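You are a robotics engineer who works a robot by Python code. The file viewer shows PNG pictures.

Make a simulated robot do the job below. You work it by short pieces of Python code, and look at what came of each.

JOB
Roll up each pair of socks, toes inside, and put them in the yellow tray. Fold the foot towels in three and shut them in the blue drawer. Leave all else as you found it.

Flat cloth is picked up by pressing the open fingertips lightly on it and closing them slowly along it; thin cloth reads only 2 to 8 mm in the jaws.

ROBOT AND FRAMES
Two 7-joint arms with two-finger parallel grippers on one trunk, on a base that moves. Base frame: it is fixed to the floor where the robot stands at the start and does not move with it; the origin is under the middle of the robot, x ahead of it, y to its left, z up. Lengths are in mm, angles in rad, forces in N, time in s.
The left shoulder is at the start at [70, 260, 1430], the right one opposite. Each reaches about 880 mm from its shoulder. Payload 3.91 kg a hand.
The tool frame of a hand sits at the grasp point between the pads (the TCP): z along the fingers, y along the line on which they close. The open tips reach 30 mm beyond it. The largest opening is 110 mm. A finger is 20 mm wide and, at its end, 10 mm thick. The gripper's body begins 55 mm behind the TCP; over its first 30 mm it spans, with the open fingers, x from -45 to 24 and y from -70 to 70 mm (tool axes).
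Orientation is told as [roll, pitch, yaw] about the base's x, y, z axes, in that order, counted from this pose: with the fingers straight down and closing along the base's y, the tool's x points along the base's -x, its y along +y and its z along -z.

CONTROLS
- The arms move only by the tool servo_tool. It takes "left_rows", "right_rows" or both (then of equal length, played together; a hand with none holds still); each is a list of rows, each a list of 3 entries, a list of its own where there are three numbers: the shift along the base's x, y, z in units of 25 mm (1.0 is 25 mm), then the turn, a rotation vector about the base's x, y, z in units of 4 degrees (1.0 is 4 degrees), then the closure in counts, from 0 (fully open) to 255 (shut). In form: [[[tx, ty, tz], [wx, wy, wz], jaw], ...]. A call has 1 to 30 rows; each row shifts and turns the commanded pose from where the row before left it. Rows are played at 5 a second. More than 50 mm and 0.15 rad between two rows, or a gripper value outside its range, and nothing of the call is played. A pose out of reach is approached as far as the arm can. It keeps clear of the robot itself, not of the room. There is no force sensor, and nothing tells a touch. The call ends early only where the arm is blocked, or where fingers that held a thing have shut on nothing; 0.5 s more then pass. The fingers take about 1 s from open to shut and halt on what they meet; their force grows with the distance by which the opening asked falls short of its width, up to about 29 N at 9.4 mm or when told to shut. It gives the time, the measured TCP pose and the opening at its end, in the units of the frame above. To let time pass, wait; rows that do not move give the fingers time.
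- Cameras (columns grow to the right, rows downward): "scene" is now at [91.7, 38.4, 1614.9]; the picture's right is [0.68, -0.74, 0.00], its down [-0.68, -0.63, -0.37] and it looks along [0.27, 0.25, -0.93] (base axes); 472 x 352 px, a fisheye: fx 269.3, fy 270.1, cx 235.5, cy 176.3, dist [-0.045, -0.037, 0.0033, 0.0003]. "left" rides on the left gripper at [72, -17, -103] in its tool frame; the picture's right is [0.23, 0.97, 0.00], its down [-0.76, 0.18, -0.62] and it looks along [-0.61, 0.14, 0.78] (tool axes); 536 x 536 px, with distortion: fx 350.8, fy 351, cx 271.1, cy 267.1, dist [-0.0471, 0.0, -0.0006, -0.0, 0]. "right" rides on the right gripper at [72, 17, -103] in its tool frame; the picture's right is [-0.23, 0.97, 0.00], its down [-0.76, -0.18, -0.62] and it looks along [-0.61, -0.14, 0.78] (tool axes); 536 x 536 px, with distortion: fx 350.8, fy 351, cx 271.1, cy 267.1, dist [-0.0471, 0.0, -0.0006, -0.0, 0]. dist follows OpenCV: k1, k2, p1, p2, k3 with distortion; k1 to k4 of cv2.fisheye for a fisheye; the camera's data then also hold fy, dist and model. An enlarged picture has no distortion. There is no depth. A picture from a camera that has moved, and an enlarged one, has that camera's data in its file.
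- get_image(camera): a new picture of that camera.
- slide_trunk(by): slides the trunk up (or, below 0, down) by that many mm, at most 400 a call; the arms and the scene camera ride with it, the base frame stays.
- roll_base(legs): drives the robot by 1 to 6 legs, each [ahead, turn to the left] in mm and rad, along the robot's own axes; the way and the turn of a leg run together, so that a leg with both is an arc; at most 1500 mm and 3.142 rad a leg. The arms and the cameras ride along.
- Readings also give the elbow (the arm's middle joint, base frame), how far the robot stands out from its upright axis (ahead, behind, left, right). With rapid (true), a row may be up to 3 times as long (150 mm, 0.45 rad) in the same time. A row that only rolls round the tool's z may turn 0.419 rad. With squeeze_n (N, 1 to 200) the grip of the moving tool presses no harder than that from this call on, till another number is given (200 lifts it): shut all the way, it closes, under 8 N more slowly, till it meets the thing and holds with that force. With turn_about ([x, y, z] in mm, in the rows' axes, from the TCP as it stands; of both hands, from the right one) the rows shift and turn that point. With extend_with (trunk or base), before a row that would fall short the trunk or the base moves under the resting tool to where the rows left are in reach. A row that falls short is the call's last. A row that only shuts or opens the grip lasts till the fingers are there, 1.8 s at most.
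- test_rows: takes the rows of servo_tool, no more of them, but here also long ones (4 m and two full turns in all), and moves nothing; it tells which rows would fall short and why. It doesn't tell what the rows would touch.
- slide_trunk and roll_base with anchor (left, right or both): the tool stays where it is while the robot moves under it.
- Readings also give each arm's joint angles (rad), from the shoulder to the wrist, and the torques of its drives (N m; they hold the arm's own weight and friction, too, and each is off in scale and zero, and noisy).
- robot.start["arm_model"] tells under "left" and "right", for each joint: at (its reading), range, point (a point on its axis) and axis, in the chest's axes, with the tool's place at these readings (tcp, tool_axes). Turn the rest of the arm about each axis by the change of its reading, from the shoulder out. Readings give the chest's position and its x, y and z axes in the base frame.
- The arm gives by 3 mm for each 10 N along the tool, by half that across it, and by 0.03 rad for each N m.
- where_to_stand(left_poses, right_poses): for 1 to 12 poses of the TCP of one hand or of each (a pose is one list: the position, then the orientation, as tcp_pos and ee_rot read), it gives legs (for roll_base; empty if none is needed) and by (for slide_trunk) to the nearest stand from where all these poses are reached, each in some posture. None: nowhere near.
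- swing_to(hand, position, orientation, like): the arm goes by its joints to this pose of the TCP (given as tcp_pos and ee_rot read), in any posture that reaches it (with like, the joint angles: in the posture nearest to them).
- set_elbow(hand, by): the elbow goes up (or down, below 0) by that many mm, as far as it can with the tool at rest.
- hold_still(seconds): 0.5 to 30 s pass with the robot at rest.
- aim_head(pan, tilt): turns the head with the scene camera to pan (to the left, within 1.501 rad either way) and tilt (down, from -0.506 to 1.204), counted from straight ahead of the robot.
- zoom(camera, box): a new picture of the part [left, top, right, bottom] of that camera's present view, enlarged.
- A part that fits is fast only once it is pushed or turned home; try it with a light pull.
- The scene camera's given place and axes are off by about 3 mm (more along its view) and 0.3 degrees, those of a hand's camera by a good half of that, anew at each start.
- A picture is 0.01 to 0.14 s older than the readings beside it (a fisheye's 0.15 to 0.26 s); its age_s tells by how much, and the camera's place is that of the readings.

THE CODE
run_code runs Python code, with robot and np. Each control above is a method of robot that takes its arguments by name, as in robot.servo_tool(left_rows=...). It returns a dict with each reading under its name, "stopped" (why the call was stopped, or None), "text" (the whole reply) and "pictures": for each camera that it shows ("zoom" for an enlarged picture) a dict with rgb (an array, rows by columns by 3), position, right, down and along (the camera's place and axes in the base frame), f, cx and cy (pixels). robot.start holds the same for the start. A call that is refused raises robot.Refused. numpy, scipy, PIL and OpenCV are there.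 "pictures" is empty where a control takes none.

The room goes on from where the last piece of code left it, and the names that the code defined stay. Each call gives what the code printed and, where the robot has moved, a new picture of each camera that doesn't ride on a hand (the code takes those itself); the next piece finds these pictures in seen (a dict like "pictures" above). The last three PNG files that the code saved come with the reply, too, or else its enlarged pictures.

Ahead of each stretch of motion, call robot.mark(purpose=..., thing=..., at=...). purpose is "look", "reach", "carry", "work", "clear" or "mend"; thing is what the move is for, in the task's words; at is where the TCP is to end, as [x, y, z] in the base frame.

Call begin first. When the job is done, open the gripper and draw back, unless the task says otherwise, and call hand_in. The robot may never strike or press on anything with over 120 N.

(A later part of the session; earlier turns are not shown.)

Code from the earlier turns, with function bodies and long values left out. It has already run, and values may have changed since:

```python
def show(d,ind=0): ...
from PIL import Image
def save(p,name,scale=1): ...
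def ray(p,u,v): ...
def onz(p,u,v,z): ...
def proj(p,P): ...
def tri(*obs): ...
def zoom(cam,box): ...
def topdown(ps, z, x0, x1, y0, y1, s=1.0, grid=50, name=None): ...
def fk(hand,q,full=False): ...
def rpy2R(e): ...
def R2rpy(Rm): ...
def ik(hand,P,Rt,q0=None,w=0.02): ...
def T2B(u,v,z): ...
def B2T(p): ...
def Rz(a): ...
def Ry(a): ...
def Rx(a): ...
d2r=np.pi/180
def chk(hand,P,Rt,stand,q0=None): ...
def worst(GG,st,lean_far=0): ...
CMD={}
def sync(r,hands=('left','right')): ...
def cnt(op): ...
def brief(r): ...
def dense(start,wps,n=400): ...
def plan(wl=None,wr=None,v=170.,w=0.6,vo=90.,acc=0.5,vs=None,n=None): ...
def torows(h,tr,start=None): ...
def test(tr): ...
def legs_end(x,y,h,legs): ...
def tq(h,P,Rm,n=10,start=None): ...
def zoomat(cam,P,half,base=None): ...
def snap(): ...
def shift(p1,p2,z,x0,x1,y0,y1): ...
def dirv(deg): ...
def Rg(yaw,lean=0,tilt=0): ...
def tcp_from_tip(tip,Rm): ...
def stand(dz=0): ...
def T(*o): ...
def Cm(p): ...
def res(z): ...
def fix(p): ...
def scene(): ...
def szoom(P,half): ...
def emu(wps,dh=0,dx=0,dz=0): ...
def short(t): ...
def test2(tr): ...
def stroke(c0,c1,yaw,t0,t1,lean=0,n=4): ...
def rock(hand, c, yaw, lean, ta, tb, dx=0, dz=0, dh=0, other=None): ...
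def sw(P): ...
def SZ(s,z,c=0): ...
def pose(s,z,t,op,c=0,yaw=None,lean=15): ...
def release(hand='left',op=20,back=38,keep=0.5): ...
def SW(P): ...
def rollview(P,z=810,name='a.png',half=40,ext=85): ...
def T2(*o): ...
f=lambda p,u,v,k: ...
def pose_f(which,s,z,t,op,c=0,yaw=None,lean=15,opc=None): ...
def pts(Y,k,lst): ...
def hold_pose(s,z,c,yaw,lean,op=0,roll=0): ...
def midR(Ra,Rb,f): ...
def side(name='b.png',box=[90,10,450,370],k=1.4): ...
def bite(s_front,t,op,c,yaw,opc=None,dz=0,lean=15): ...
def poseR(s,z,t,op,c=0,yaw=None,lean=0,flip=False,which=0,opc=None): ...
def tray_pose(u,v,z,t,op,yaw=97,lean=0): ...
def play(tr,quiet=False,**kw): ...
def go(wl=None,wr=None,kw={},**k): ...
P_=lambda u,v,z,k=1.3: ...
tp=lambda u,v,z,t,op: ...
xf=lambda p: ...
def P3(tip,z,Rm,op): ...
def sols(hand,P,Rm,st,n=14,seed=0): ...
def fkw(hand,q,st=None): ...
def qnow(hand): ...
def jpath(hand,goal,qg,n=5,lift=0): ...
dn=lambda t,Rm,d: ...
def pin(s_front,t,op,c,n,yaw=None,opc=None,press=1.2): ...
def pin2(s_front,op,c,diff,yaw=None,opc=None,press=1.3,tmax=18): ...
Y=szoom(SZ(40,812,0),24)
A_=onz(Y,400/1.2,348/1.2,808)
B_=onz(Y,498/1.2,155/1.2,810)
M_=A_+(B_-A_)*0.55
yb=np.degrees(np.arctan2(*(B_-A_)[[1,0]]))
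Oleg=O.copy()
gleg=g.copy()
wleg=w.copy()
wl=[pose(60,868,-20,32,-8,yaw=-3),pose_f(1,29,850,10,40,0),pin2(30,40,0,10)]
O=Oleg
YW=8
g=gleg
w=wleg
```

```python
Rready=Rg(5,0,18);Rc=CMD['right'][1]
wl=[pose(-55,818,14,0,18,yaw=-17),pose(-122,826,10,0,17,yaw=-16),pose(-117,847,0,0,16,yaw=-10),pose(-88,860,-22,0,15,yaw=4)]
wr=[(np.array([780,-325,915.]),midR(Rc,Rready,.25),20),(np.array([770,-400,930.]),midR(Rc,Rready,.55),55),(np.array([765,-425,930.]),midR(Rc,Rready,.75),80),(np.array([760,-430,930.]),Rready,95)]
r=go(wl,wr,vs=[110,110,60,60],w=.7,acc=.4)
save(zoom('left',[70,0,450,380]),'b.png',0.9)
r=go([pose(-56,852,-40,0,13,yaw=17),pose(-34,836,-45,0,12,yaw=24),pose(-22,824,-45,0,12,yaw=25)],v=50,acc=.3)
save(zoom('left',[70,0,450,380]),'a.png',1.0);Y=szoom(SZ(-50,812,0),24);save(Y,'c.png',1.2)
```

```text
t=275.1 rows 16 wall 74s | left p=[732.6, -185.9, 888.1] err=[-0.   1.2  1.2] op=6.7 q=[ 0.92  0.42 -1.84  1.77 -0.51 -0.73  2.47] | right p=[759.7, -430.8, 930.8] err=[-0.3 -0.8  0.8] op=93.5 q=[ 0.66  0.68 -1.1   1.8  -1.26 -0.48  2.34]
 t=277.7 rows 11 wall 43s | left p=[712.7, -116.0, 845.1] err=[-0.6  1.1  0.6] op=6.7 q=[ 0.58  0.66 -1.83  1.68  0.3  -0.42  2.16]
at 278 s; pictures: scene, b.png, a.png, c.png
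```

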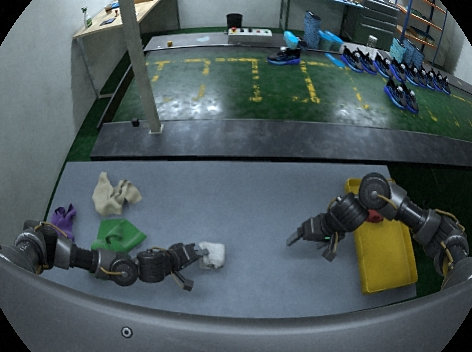

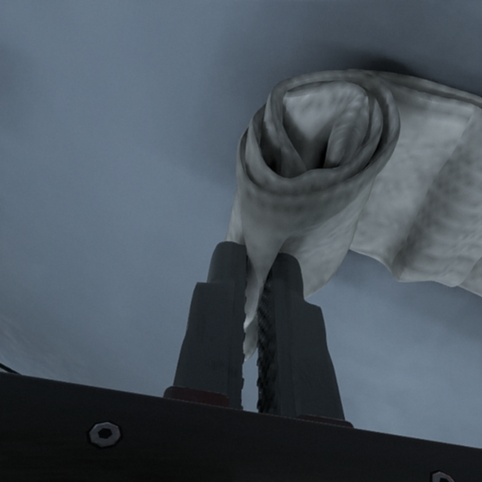

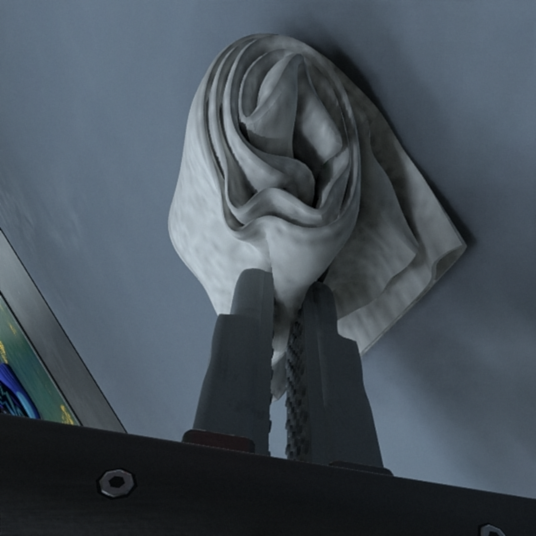

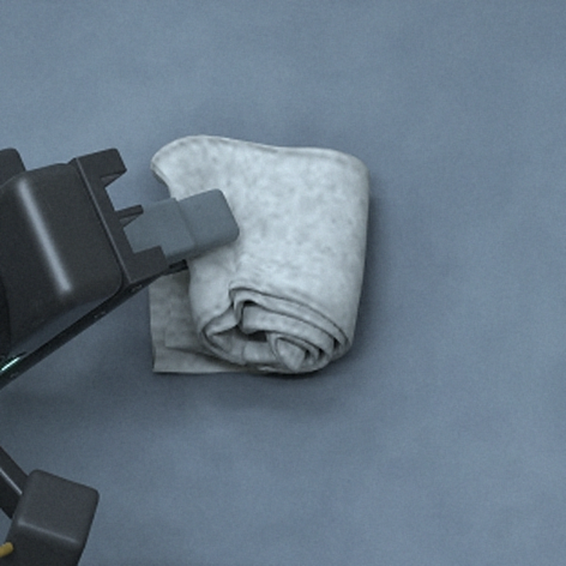

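```python
robot.mark(purpose='clear',thing='grey roll',at=[720,60,930])
r=go(release(op=20,back=36)+[(np.array([715,20,925.]),Rg(15,18,-25),45)],vs=[30,50,130],vo=25,acc=0.3)
Y=szoom(SZ(-55,812,0),22);save(Y,'c.png',1.2)
```

```text
t=281.5 rows 15 wall 45s | left p=[713.4, 20.9, 925.4] err=[-1.6  0.9  0.4] op=43.7 q=[ 0.9   0.99 -1.87  2.   -0.19 -0.59  2.24]
at 281 s; pictures: scene, c.png
```

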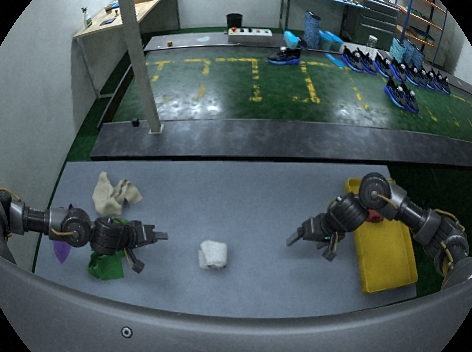

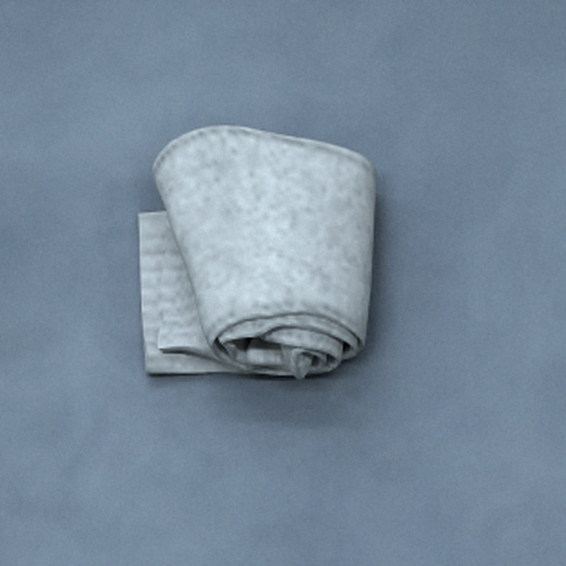

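```python
P_=lambda u,v,z,k=1.2:onz(Y,u/k,v/k,z)
cs=[P_(366,345,815),P_(377,180,815),P_(210,345,818),P_(153,165,822)];print(cs,P_(140,212,805));cR=np.mean(cs,0)
O=cR*[1,1,0];YW=8;g=dirv(YW+90);w=dirv(YW)
best=None
for t1,t2,t3,ln in[(18,12,8,0),(22,16,10,0),(25,18,12,0),(25,20,14,-8),(28,22,15,5)]:
    wr=[poseR(-30,885,t1,96,lean=ln),poseR(4,860,t2,96,lean=ln),poseR(4,803+48*np.sin(t3*d2r)+.15*t3,t3,96,lean=ln)]
    s=test2(plan(None,wr+[poseR(0,807,t3,30,lean=ln),poseR(-10,875,t1,30,lean=ln)]));print(t1,s)
    if s=='OK': best=wr;break
if best:
    robot.mark(purpose='reach',thing='grey sock roll',at=list(map(float,wr[-1][0])))
    r=go(None,wr,vs=[150,110,60])
    save(zoom('right',[40,0,480,440]),'a.png',0.9)
    r=go(None,[poseR(0,807,t3,30,lean=ln)],vo=55,acc=0.2)
    robot.mark(purpose='carry',thing='grey sock roll to the yellow tray',at=list(map(float,tp(690,-862,820,-25,30)[0])))
    r=go(None,[poseR(-10,875,t1,30,lean=ln)],v=110,acc=0.3)
    save(zoom('right',[40,0,480,440]),'b.png',1.0)
```

```text
[array([ 695.31, -201.23,  815.  ]), array([ 759.78, -195.79,  815.  ]), array([ 686.68, -142.77,  818.  ]), array([ 751.62, -107.35,  822.  ])] [ 737.91 -103.06  805.  ]
18 OK
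 t=285.2 rows 17 wall 6s | right p=[722.6, -162.4, 841.4] err=[-0.8 -0.4  0.8] op=96.4 q=[ 0.75 -0.1  -1.45  1.05 -1.09 -0.7   2.37]
 t=288.1 rows 7 wall 34s | right p=[723.6, -166.1, 838.3] err=[-0.3 -0.2  1.6] op=30.2 q=[ 0.74 -0.1  -1.45  1.04 -1.09 -0.7   2.36]
 t=289.6 rows 5 wall 21s | right p=[725.5, -181.8, 905.0] err=[-0.5 -0.9  1.5] op=30.0 q=[ 0.76  0.08 -1.34  1.42 -1.18 -0.67  2.48]
at 290 s; pictures: scene, a.png, b.png
```

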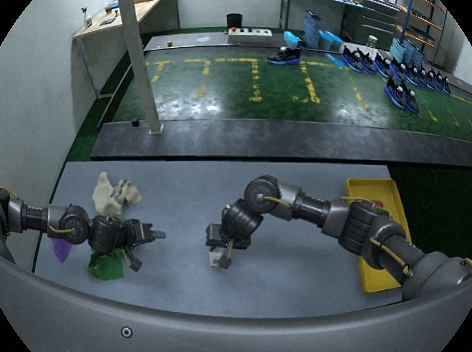

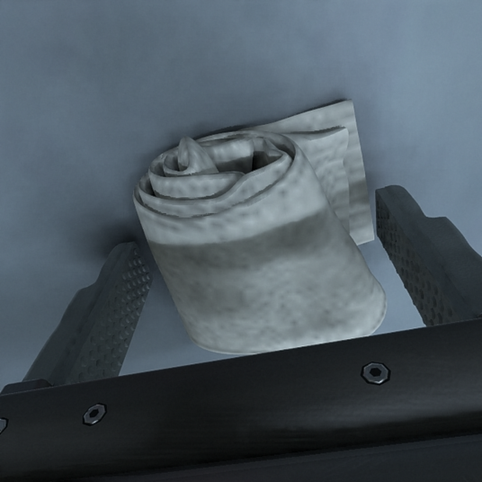

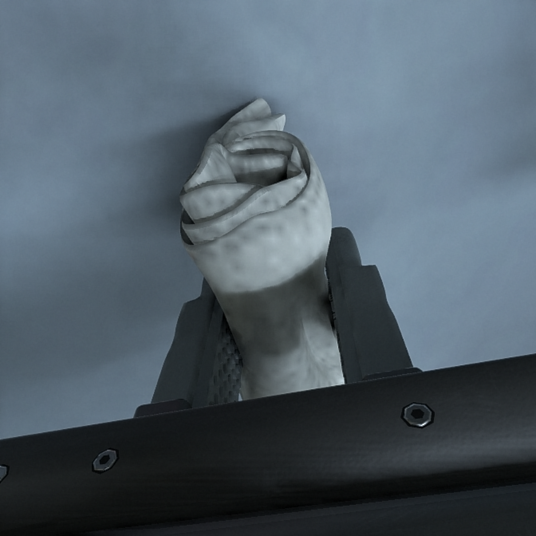

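```python
done=False
for yw,ln,t in[(0,10,22),(-10,10,22),(-10,20,28),(-20,15,25)]:
    wr=[(np.array([760,-330,950.]),Rg(yw,ln,t),28),(np.array([790,-560,980.]),Rg(yw/2+4,22,10),28),tp(700,-790,940,-5,28),tp(700,-810,880,-15,28),tp(700,-842,845,-22,28),tp(700,-866,823,-25,28)]
    tr=plan(None,wr,vs=[160,170,150,90,70,50]);s=test2(tr);print(yw,ln,t,s)
    if s=='OK':
        play(tr);done=True;break
if done: save(zoom('right',[40,0,480,440]),'a.png',1.0)
```

```text
0 10 22 OK
 t=296.2 rows 30 wall 127s | right p=[787.2, -766.9, 850.6] err=[-0.7 -0.5  1.3] op=26.5 q=[ 0.5   1.04 -1.31  1.53 -0.53 -0.89  1.54]
at 296 s; pictures: scene, a.png
```

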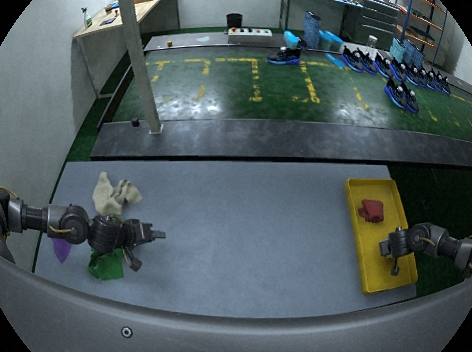

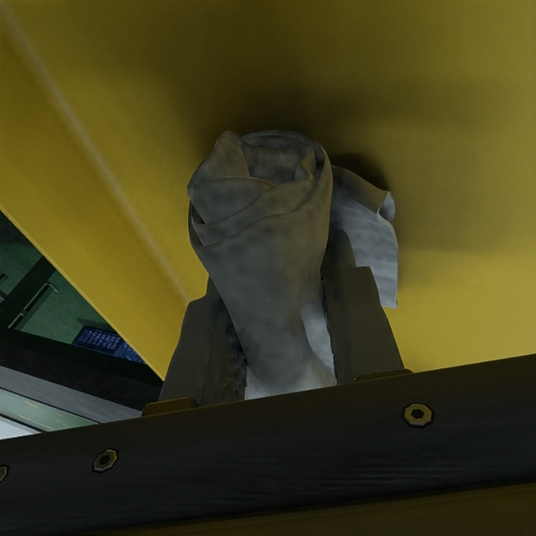

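```python
robot.mark(purpose='clear',thing='grey sock roll in the tray',at=list(map(float,tp(700,-830,910,-8,90)[0])))
r=go(None,[tp(700,-856,824,-18,62),tp(700,-848,826,-13,92),tp(705,-840,905,-8,92)],vs=[35,35,90],vo=45,acc=0.3)
ZR7=zoom('right',[0,0,536,536]);save(ZR7,'a.png',1.6)
```

```text
t=299.6 rows 14 wall 43s | right p=[790.3, -749.1, 935.6] err=[-0.5 -1.   1.9] op=91.8 q=[ 0.59  1.23 -1.2   1.75 -0.78 -0.58  1.75]
at 300 s; pictures: scene, a.png
```

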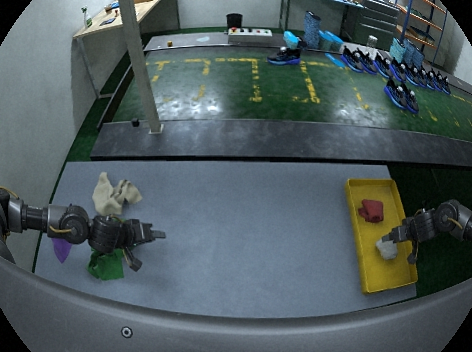

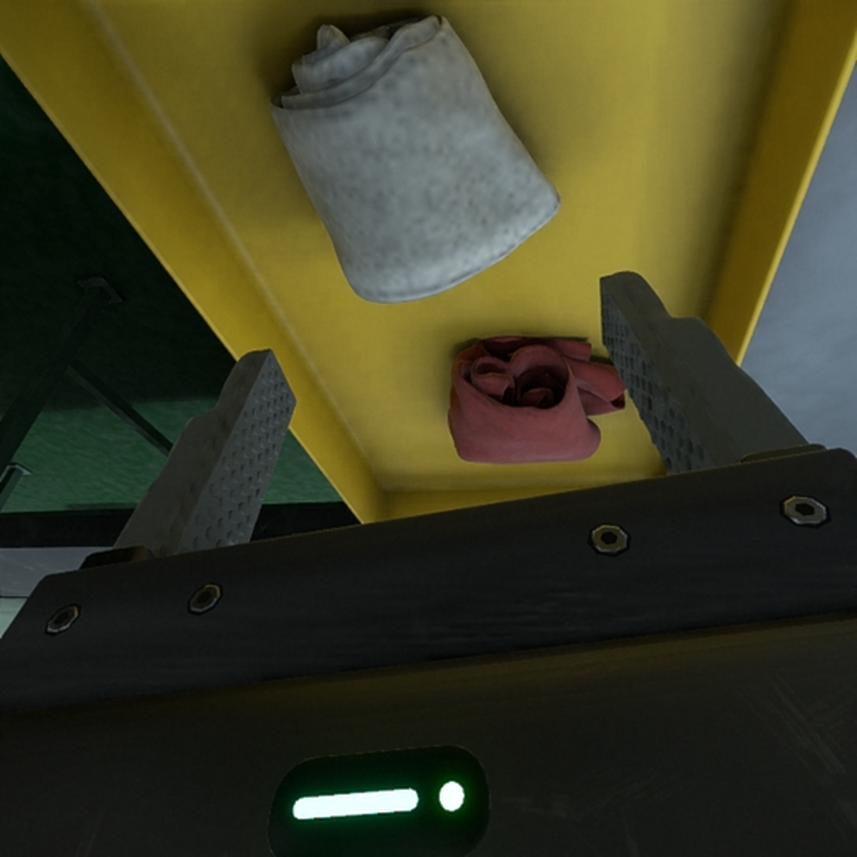

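```python
p=zoom('right',[270,185,400,315]);im=p['rgb'][::-1,::-1].astype(float);im=np.clip(255*(im/255)**0.7,0,255).astype(np.uint8);Image.fromarray(im).resize((800,800),Image.LANCZOS).save('a.png')
Y=szoom(T2B(850,-840,820),16);topdown([Y],822,880,1010,-810,-650,5,25,'b.png');
```

```text
at 300 s; pictures: a.png, b.png
```

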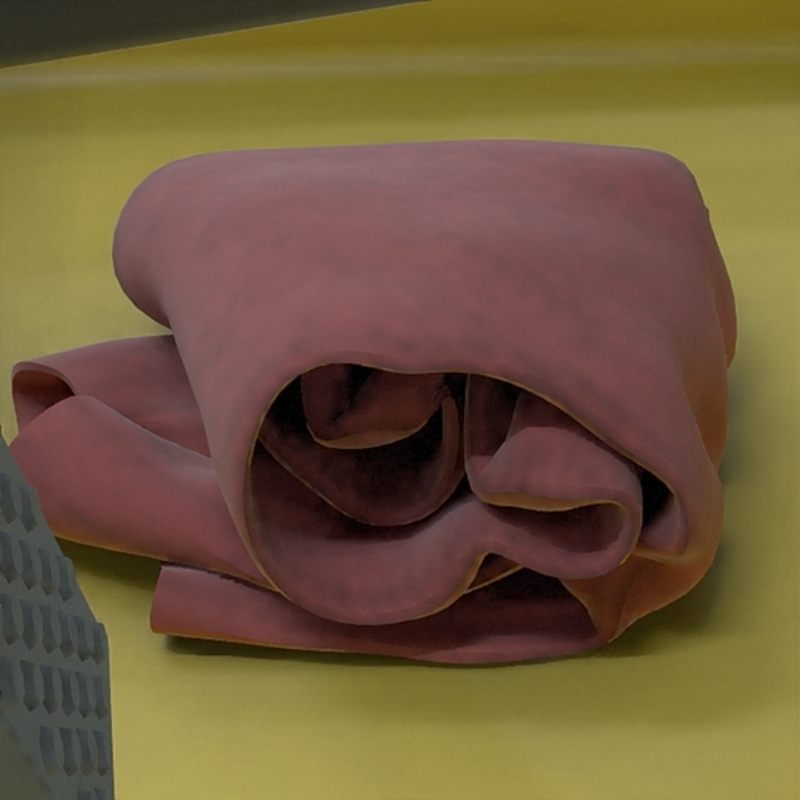

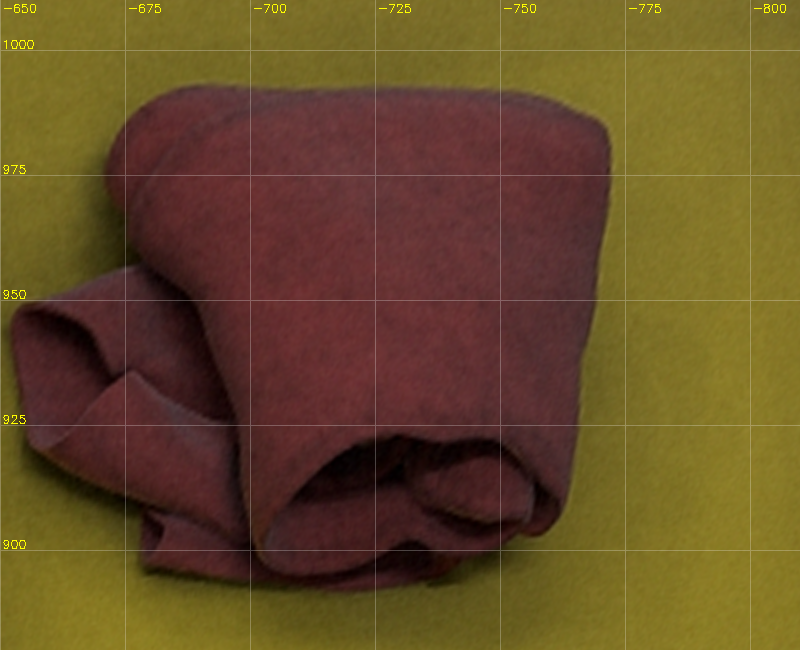

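```python
def P4(x,y,z,yaw,lean,t,op): return P3((x,y),z,Rg(yaw,lean,t),op)
wr=[P4(900,-735,905,5,15,-5,100),P4(945,-730,880,3,15,0,102),P4(945,-730,817,3,15,0,102)]
robot.mark(purpose='mend',thing='red sock roll (too slack, roll it again)',at=list(map(float,wr[-1][0])))
r=go(None,wr,vs=[150,110,60])
save(zoom('right',[40,0,480,440]),'a.png',0.8)
r=go(None,[P4(945,-732,816,3,15,0,28)],vo=55,acc=.2)
done=False
for yw,ln,t in[(0,10,22),(-10,10,22),(-10,20,28)]:
    wr=[P4(940,-728,900,3,18,0,28),P4(915,-660,950,3,20,5,28),P4(800,-350,935,yw,ln,t,28),P4(722,-110,900,6,5,28,28),P4(716,-75,880,9,5,28,28),P4(720,-105,845,9,5,24,28),P4(724,-135,828,9,5,18,28)]
    tr=plan(None,wr,vs=[110,150,180,170,100,70,50]);s=test2(tr);print(yw,ln,t,s)
    if s=='OK':
        play(tr);done=True;break
if done: save(zoom('right',[40,0,480,440]),'b.png',1.0);Y=szoom([715,-90,810],30);save(Y,'c.png',1.1)
```

```text
t=303.1 rows 14 wall 14s | right p=[936.6, -730.7, 847.4] err=[-0.6 -0.3  1.4] op=102.7 q=[ 0.78  0.76 -1.21  0.84 -0.75 -0.21  1.44]
 t=310.9 rows 8 wall 87s | right p=[936.8, -733.0, 846.8] err=[-0.4 -0.6  1.8] op=28.6 q=[ 0.78  0.76 -1.21  0.83 -0.75 -0.2   1.43]
0 10 22 OK
 t=318.8 rows 34 wall 98s | right p=[722.7, -145.1, 857.9] err=[-0.2 -0.6  1.5] op=28.3 q=[ 0.68 -0.01 -1.38  1.24 -0.92 -0.74  2.24]
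at 319 s; pictures: scene, a.png, b.png, c.png
```

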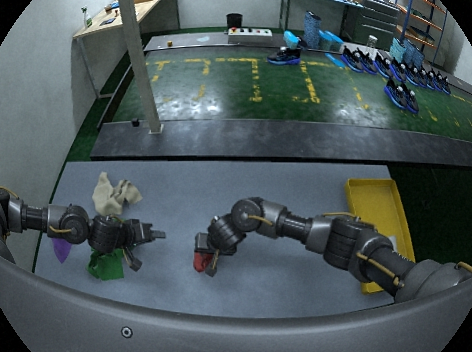

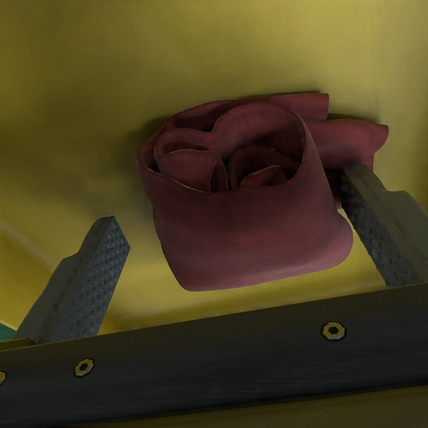

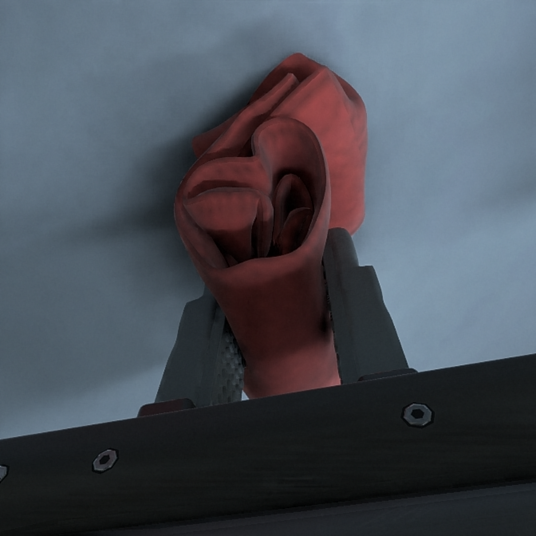

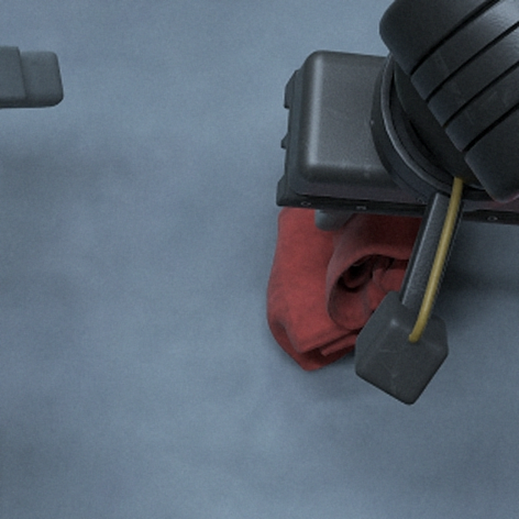

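```python
import inspect,time
Z=szoom(np.array([715,-110,815.]),130);save(Z,'a.png',1.6)
S,L,Rr=snap()
save(L,'b.png',1.6);save(Rr,'c.png',1.6)
print(Z['rgb'].shape)
```

```text
(472, 472, 3)
at 319 s; pictures: a.png, b.png, c.png
```

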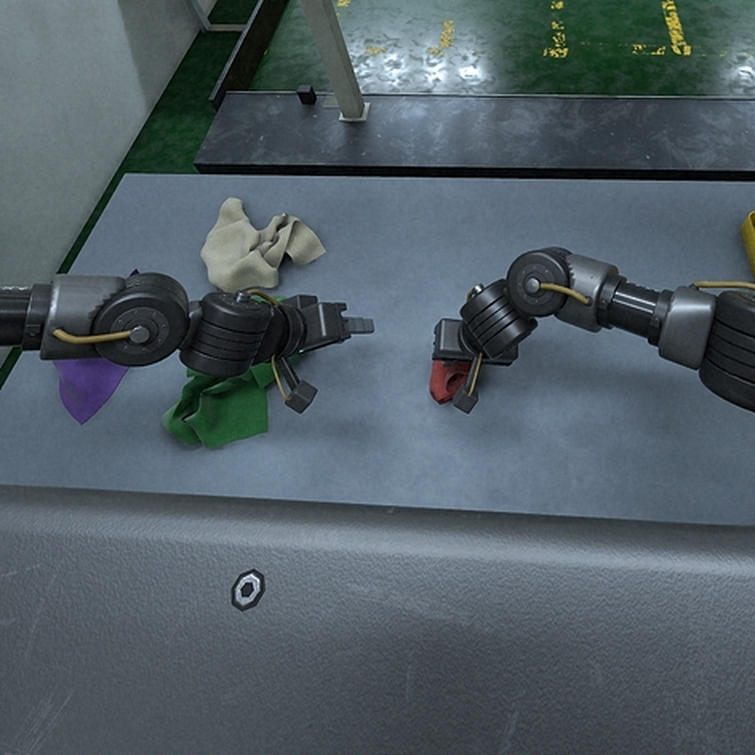

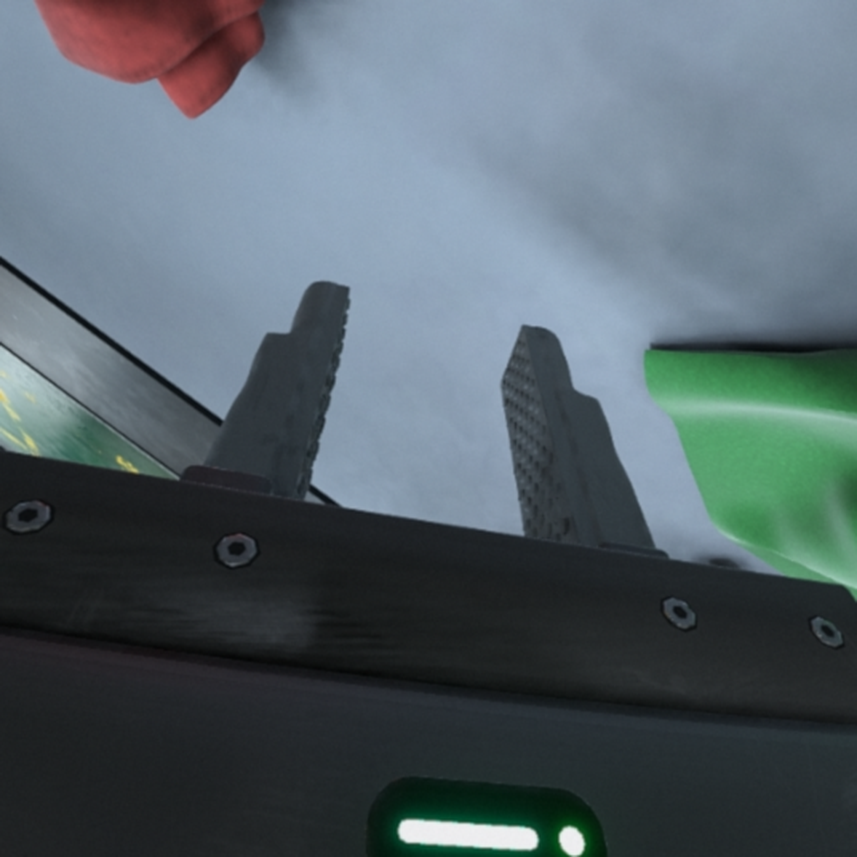

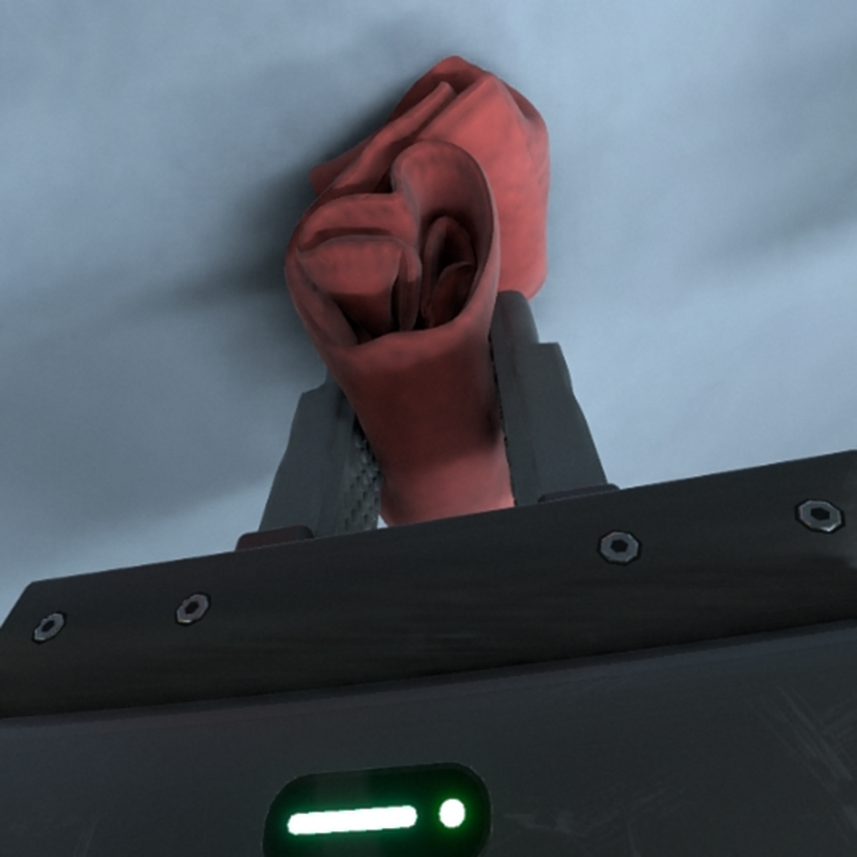

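```python
p=side('a.png',[140,10,400,270],1.6)
p2=zoom('left',[0,0,200,120]);im=Image.fromarray(p2['rgb'][::-1,::-1]);im.resize((int(im.width*1.5),int(im.height*1.5)),Image.LANCZOS).save('b.png')
Z=szoom(np.array([700,-120,815.]),35);save(Z,'c.png',1.6)
print(O,YW,g,w)
```

```text
[ 723.35 -161.78    0.  ] 8 [-0.14  0.99  0.  ] [0.99 0.14 0.  ]
at 319 s; pictures: a.png, b.png, c.png
```

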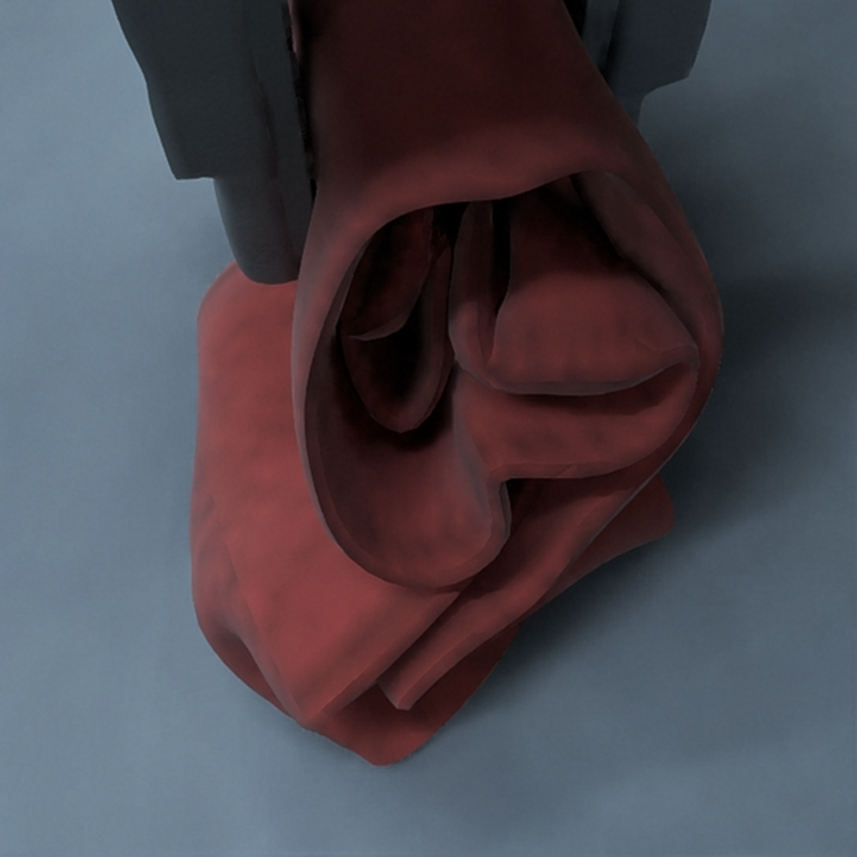

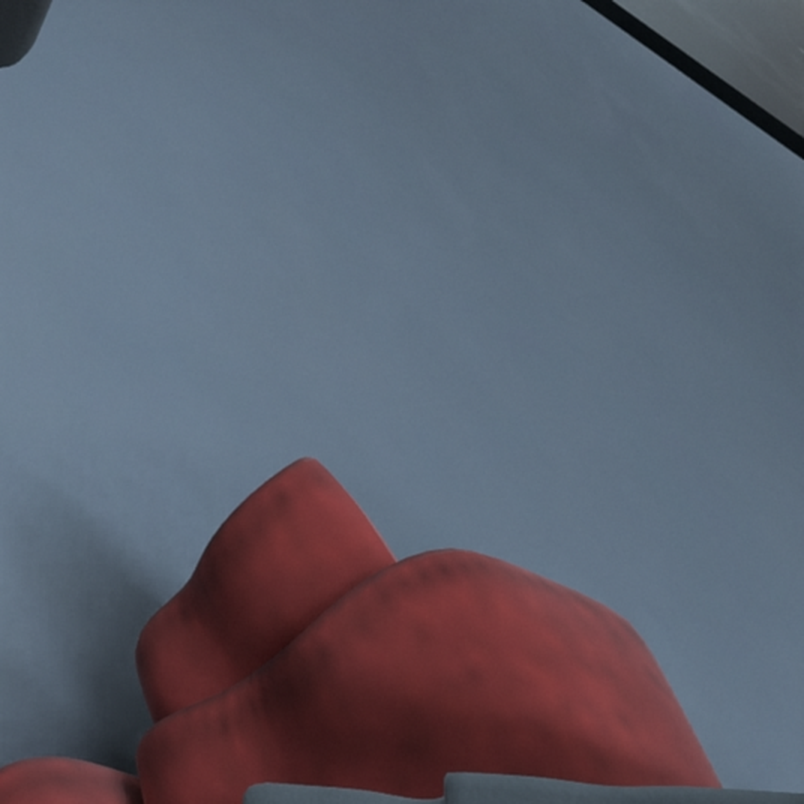

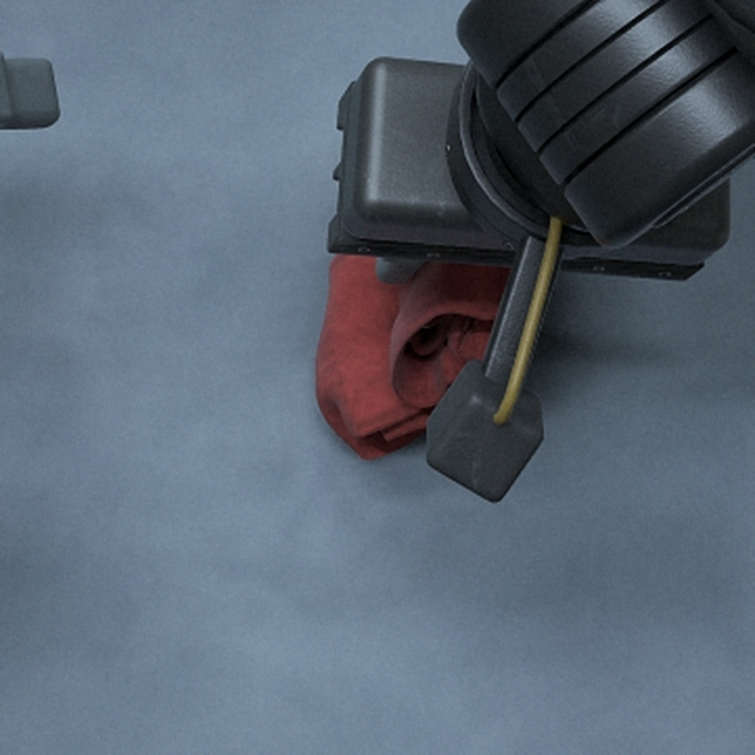

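```python
wr=[P4(724,-135,865,9,5,24,CMD['right'][2]),P4(720,-95,905,9,5,36,CMD['right'][2])]
print(CMD['right'][2],test2(plan(None,wr)))
robot.mark(purpose='mend',thing='red pair of socks',at=[float(x) for x in wr[-1][0]])
go(None,wr,v=120)
p=side('a.png',[100,0,440,340],1.5)
Z=szoom(np.array([700,-90,850.]),45);save(Z,'c.png',1.6)
L=robot.get_image(camera='left')['pictures']['left'];Image.fromarray(L['rgb'][::-1,::-1]).resize((800,800),Image.LANCZOS).save('b.png')
```

```text
28.0 OK
 t=320.7 rows 7 wall 24s | right p=[719.7, -113.2, 931.1] err=[-0.5 -0.4  1.9] op=28.3 q=[ 0.67  0.09 -1.3   1.48 -0.84 -0.59  2.25]
at 322 s; pictures: scene, a.png, c.png, b.png
```

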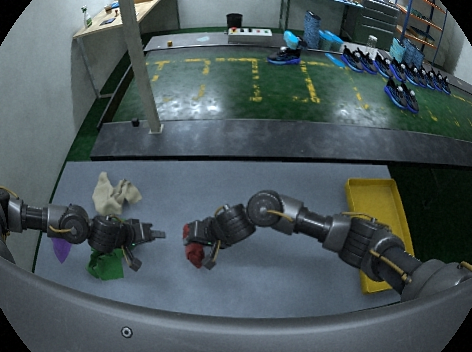

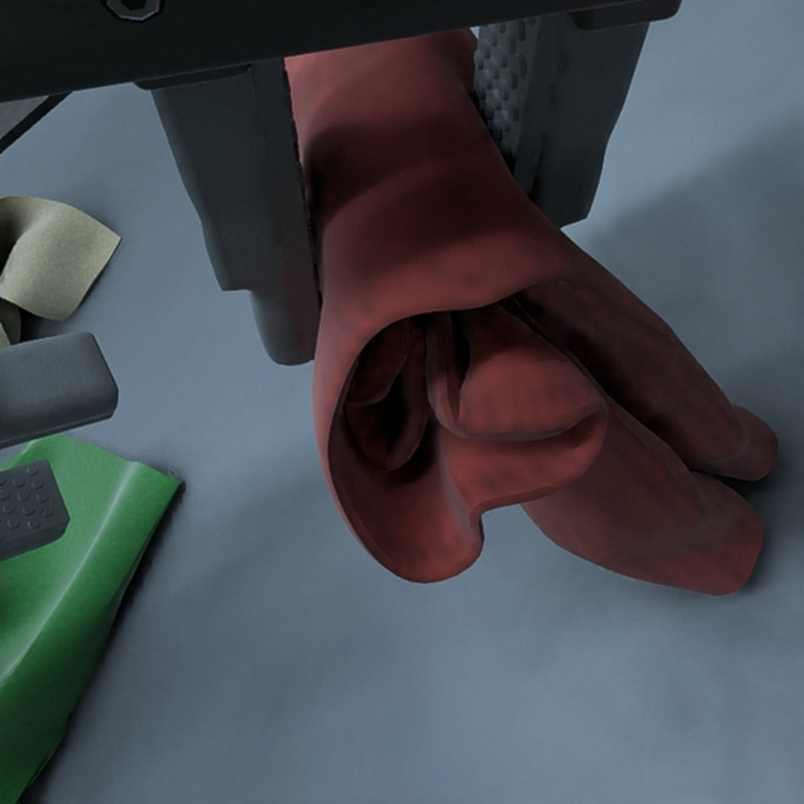

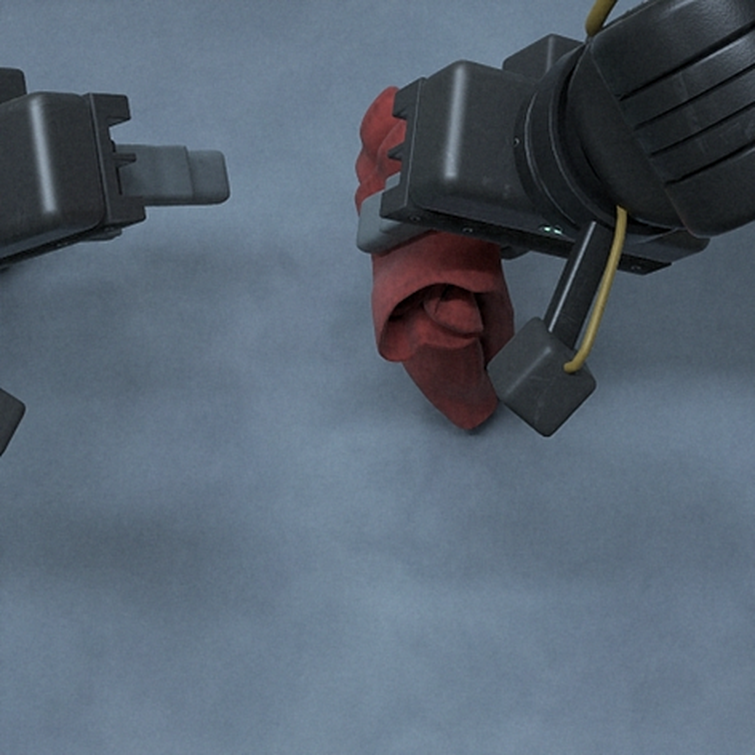

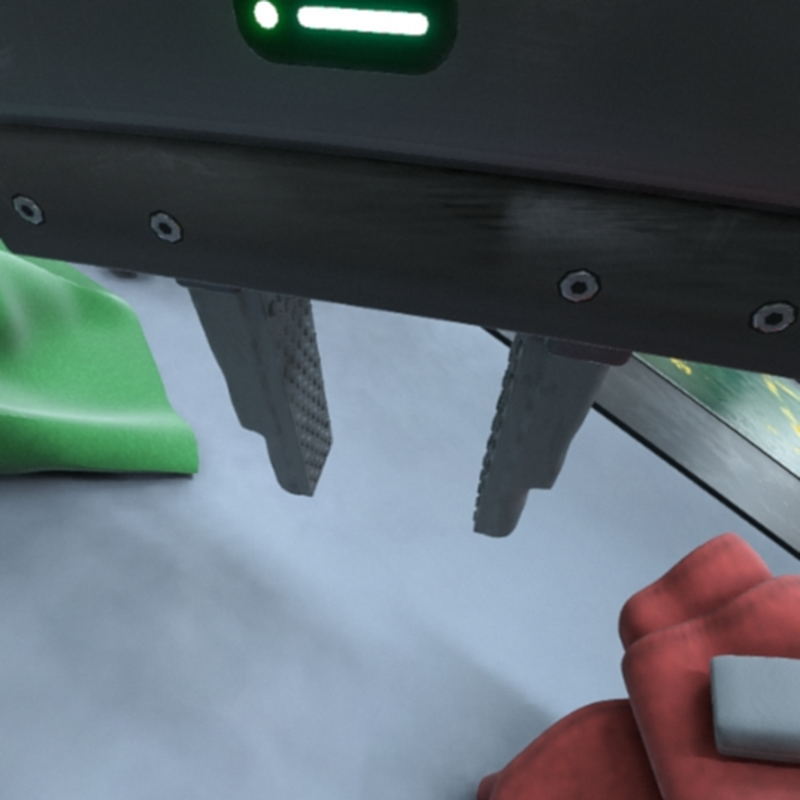

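```python
wr=[P4(720,-90,940,9,5,36,28)]
print(test2(plan(None,wr)))
go(None,wr,v=100)
p=side('a.png',[60,0,400,340],1.5)
Z=szoom(np.array([700,-90,870.]),45);save(Z,'c.png',1.6)
L=robot.get_image(camera='left')['pictures']['left'];Image.fromarray(L['rgb'][::-1,::-1]).resize((800,800),Image.LANCZOS).save('b.png')
```

```text
OK
 t=324.4 rows 5 wall 21s | right p=[720.0, -108.5, 965.7] err=[-0.2 -0.7  1.5] op=28.3 q=[ 0.7   0.08 -1.25  1.56 -0.96 -0.63  2.37]
at 325 s; pictures: scene, a.png, c.png, b.png
```

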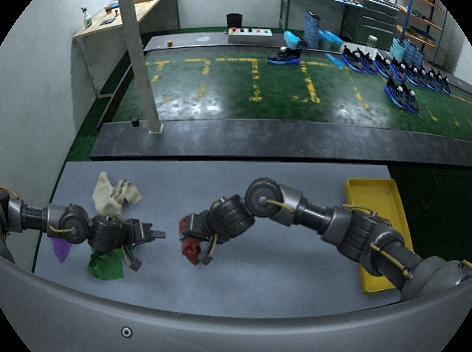

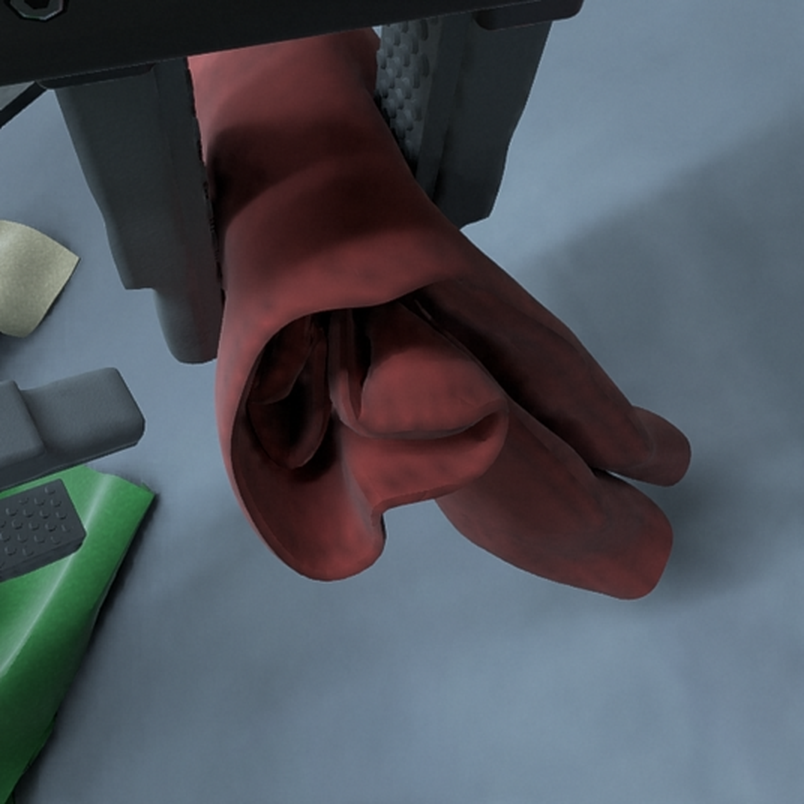

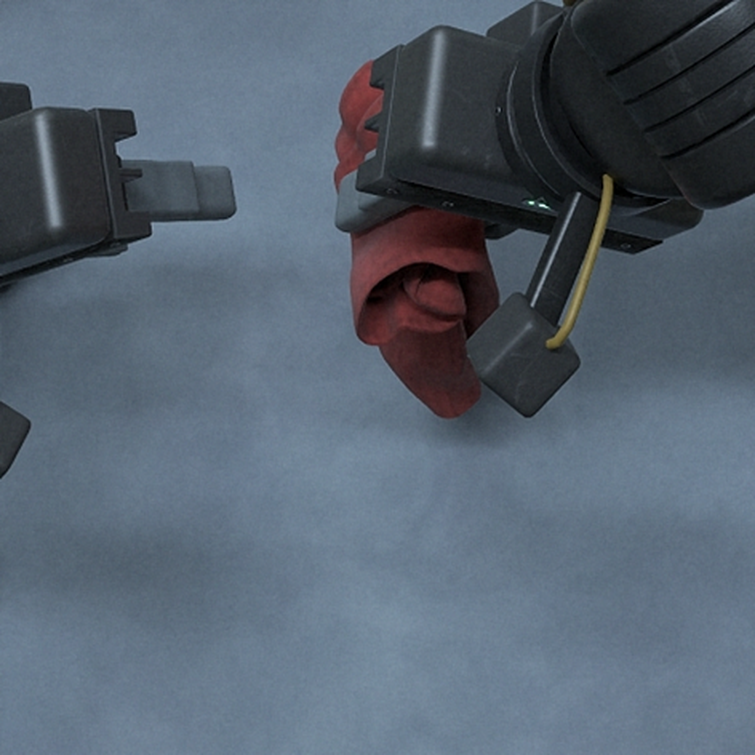

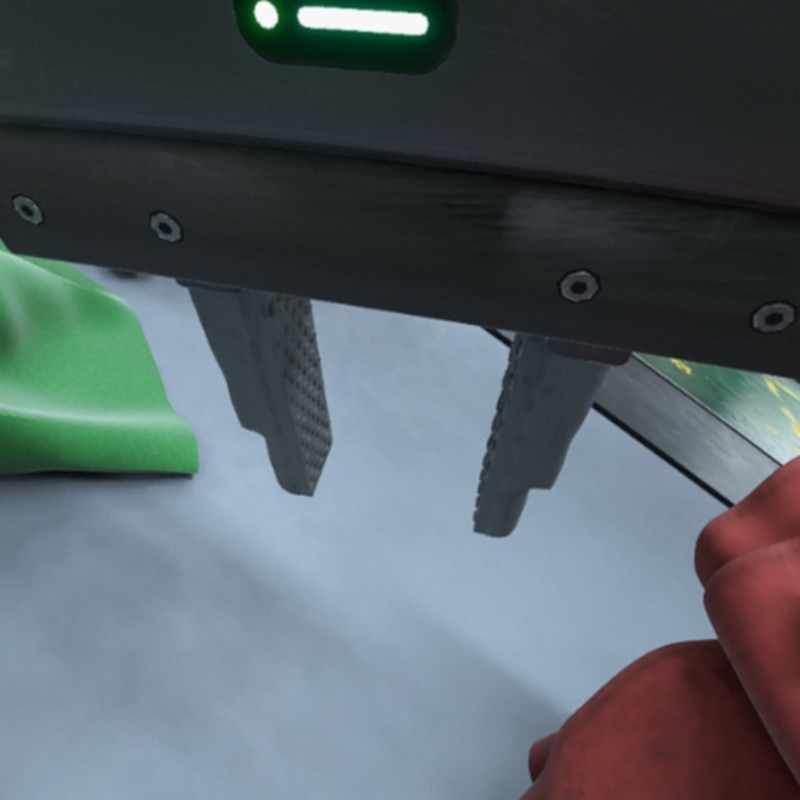

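```python
H=p['rgb'].shape[0]
def sf(p,u,v,k): 
    H,W=p['rgb'].shape[:2];return (p,W-1-(u/k-0.5*(1-1/k)),H-1-(v/k-0.5*(1-1/k)))
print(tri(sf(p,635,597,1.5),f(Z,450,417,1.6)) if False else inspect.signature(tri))
try: print(tri([sf(p,635,597,1.5),f(Z,450,417,1.6)]))
except Exception as e: print(tri(sf(p,635,597,1.5),f(Z,450,417,1.6)))
for y0 in(-40,-60):
    wr=[P4(720,y0,925,9,5,42,28),P4(720,y0-8,905,9,5,42,28),P4(721,y0-45,893,9,5,40,28),P4(722,y0-85,872,9,5,36,28),P4(722,y0-120,845,9,5,28,28),P4(722,y0-135,829,9,5,20,28)]
    print(y0,test2(plan(None,wr)))
```

```text
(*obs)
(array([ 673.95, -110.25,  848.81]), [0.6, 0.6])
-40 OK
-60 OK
at 325 s; pictures: scene
```

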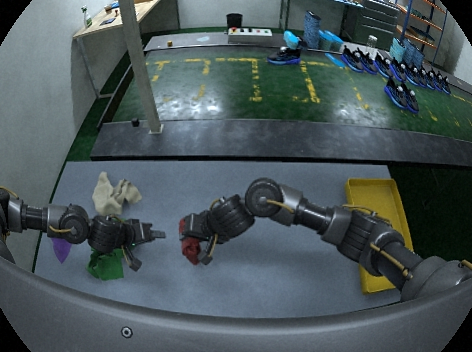

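```python
y0=-65
wr=[P4(720,y0,915,9,5,44,28),P4(720,y0-8,893,9,5,44,28),P4(721,y0-45,884,9,5,42,28),P4(722,y0-85,866,9,5,38,28),P4(722,y0-120,842,9,5,30,28),P4(722,y0-135,829,9,5,22,28)]
robot.mark(purpose='mend',thing='red pair of socks',at=[float(x) for x in wr[-1][0]])
go(None,wr,v=110)
p=side('a.png',[140,0,500,360],1.5)
Z=szoom(np.array([700,-150,810.]),45);save(Z,'c.png',1.6)
L=robot.get_image(camera='left')['pictures']['left'];Image.fromarray(L['rgb'][::-1,::-1]).resize((800,800),Image.LANCZOS).save('b.png')
```

```text
t=328.0 rows 12 wall 38s | right p=[720.7, -211.8, 858.2] err=[-0.5 -0.3  1.5] op=28.3 q=[ 0.63  0.21 -1.36  1.45 -0.88 -0.69  2.21]
at 328 s; pictures: scene, a.png, c.png, b.png
```

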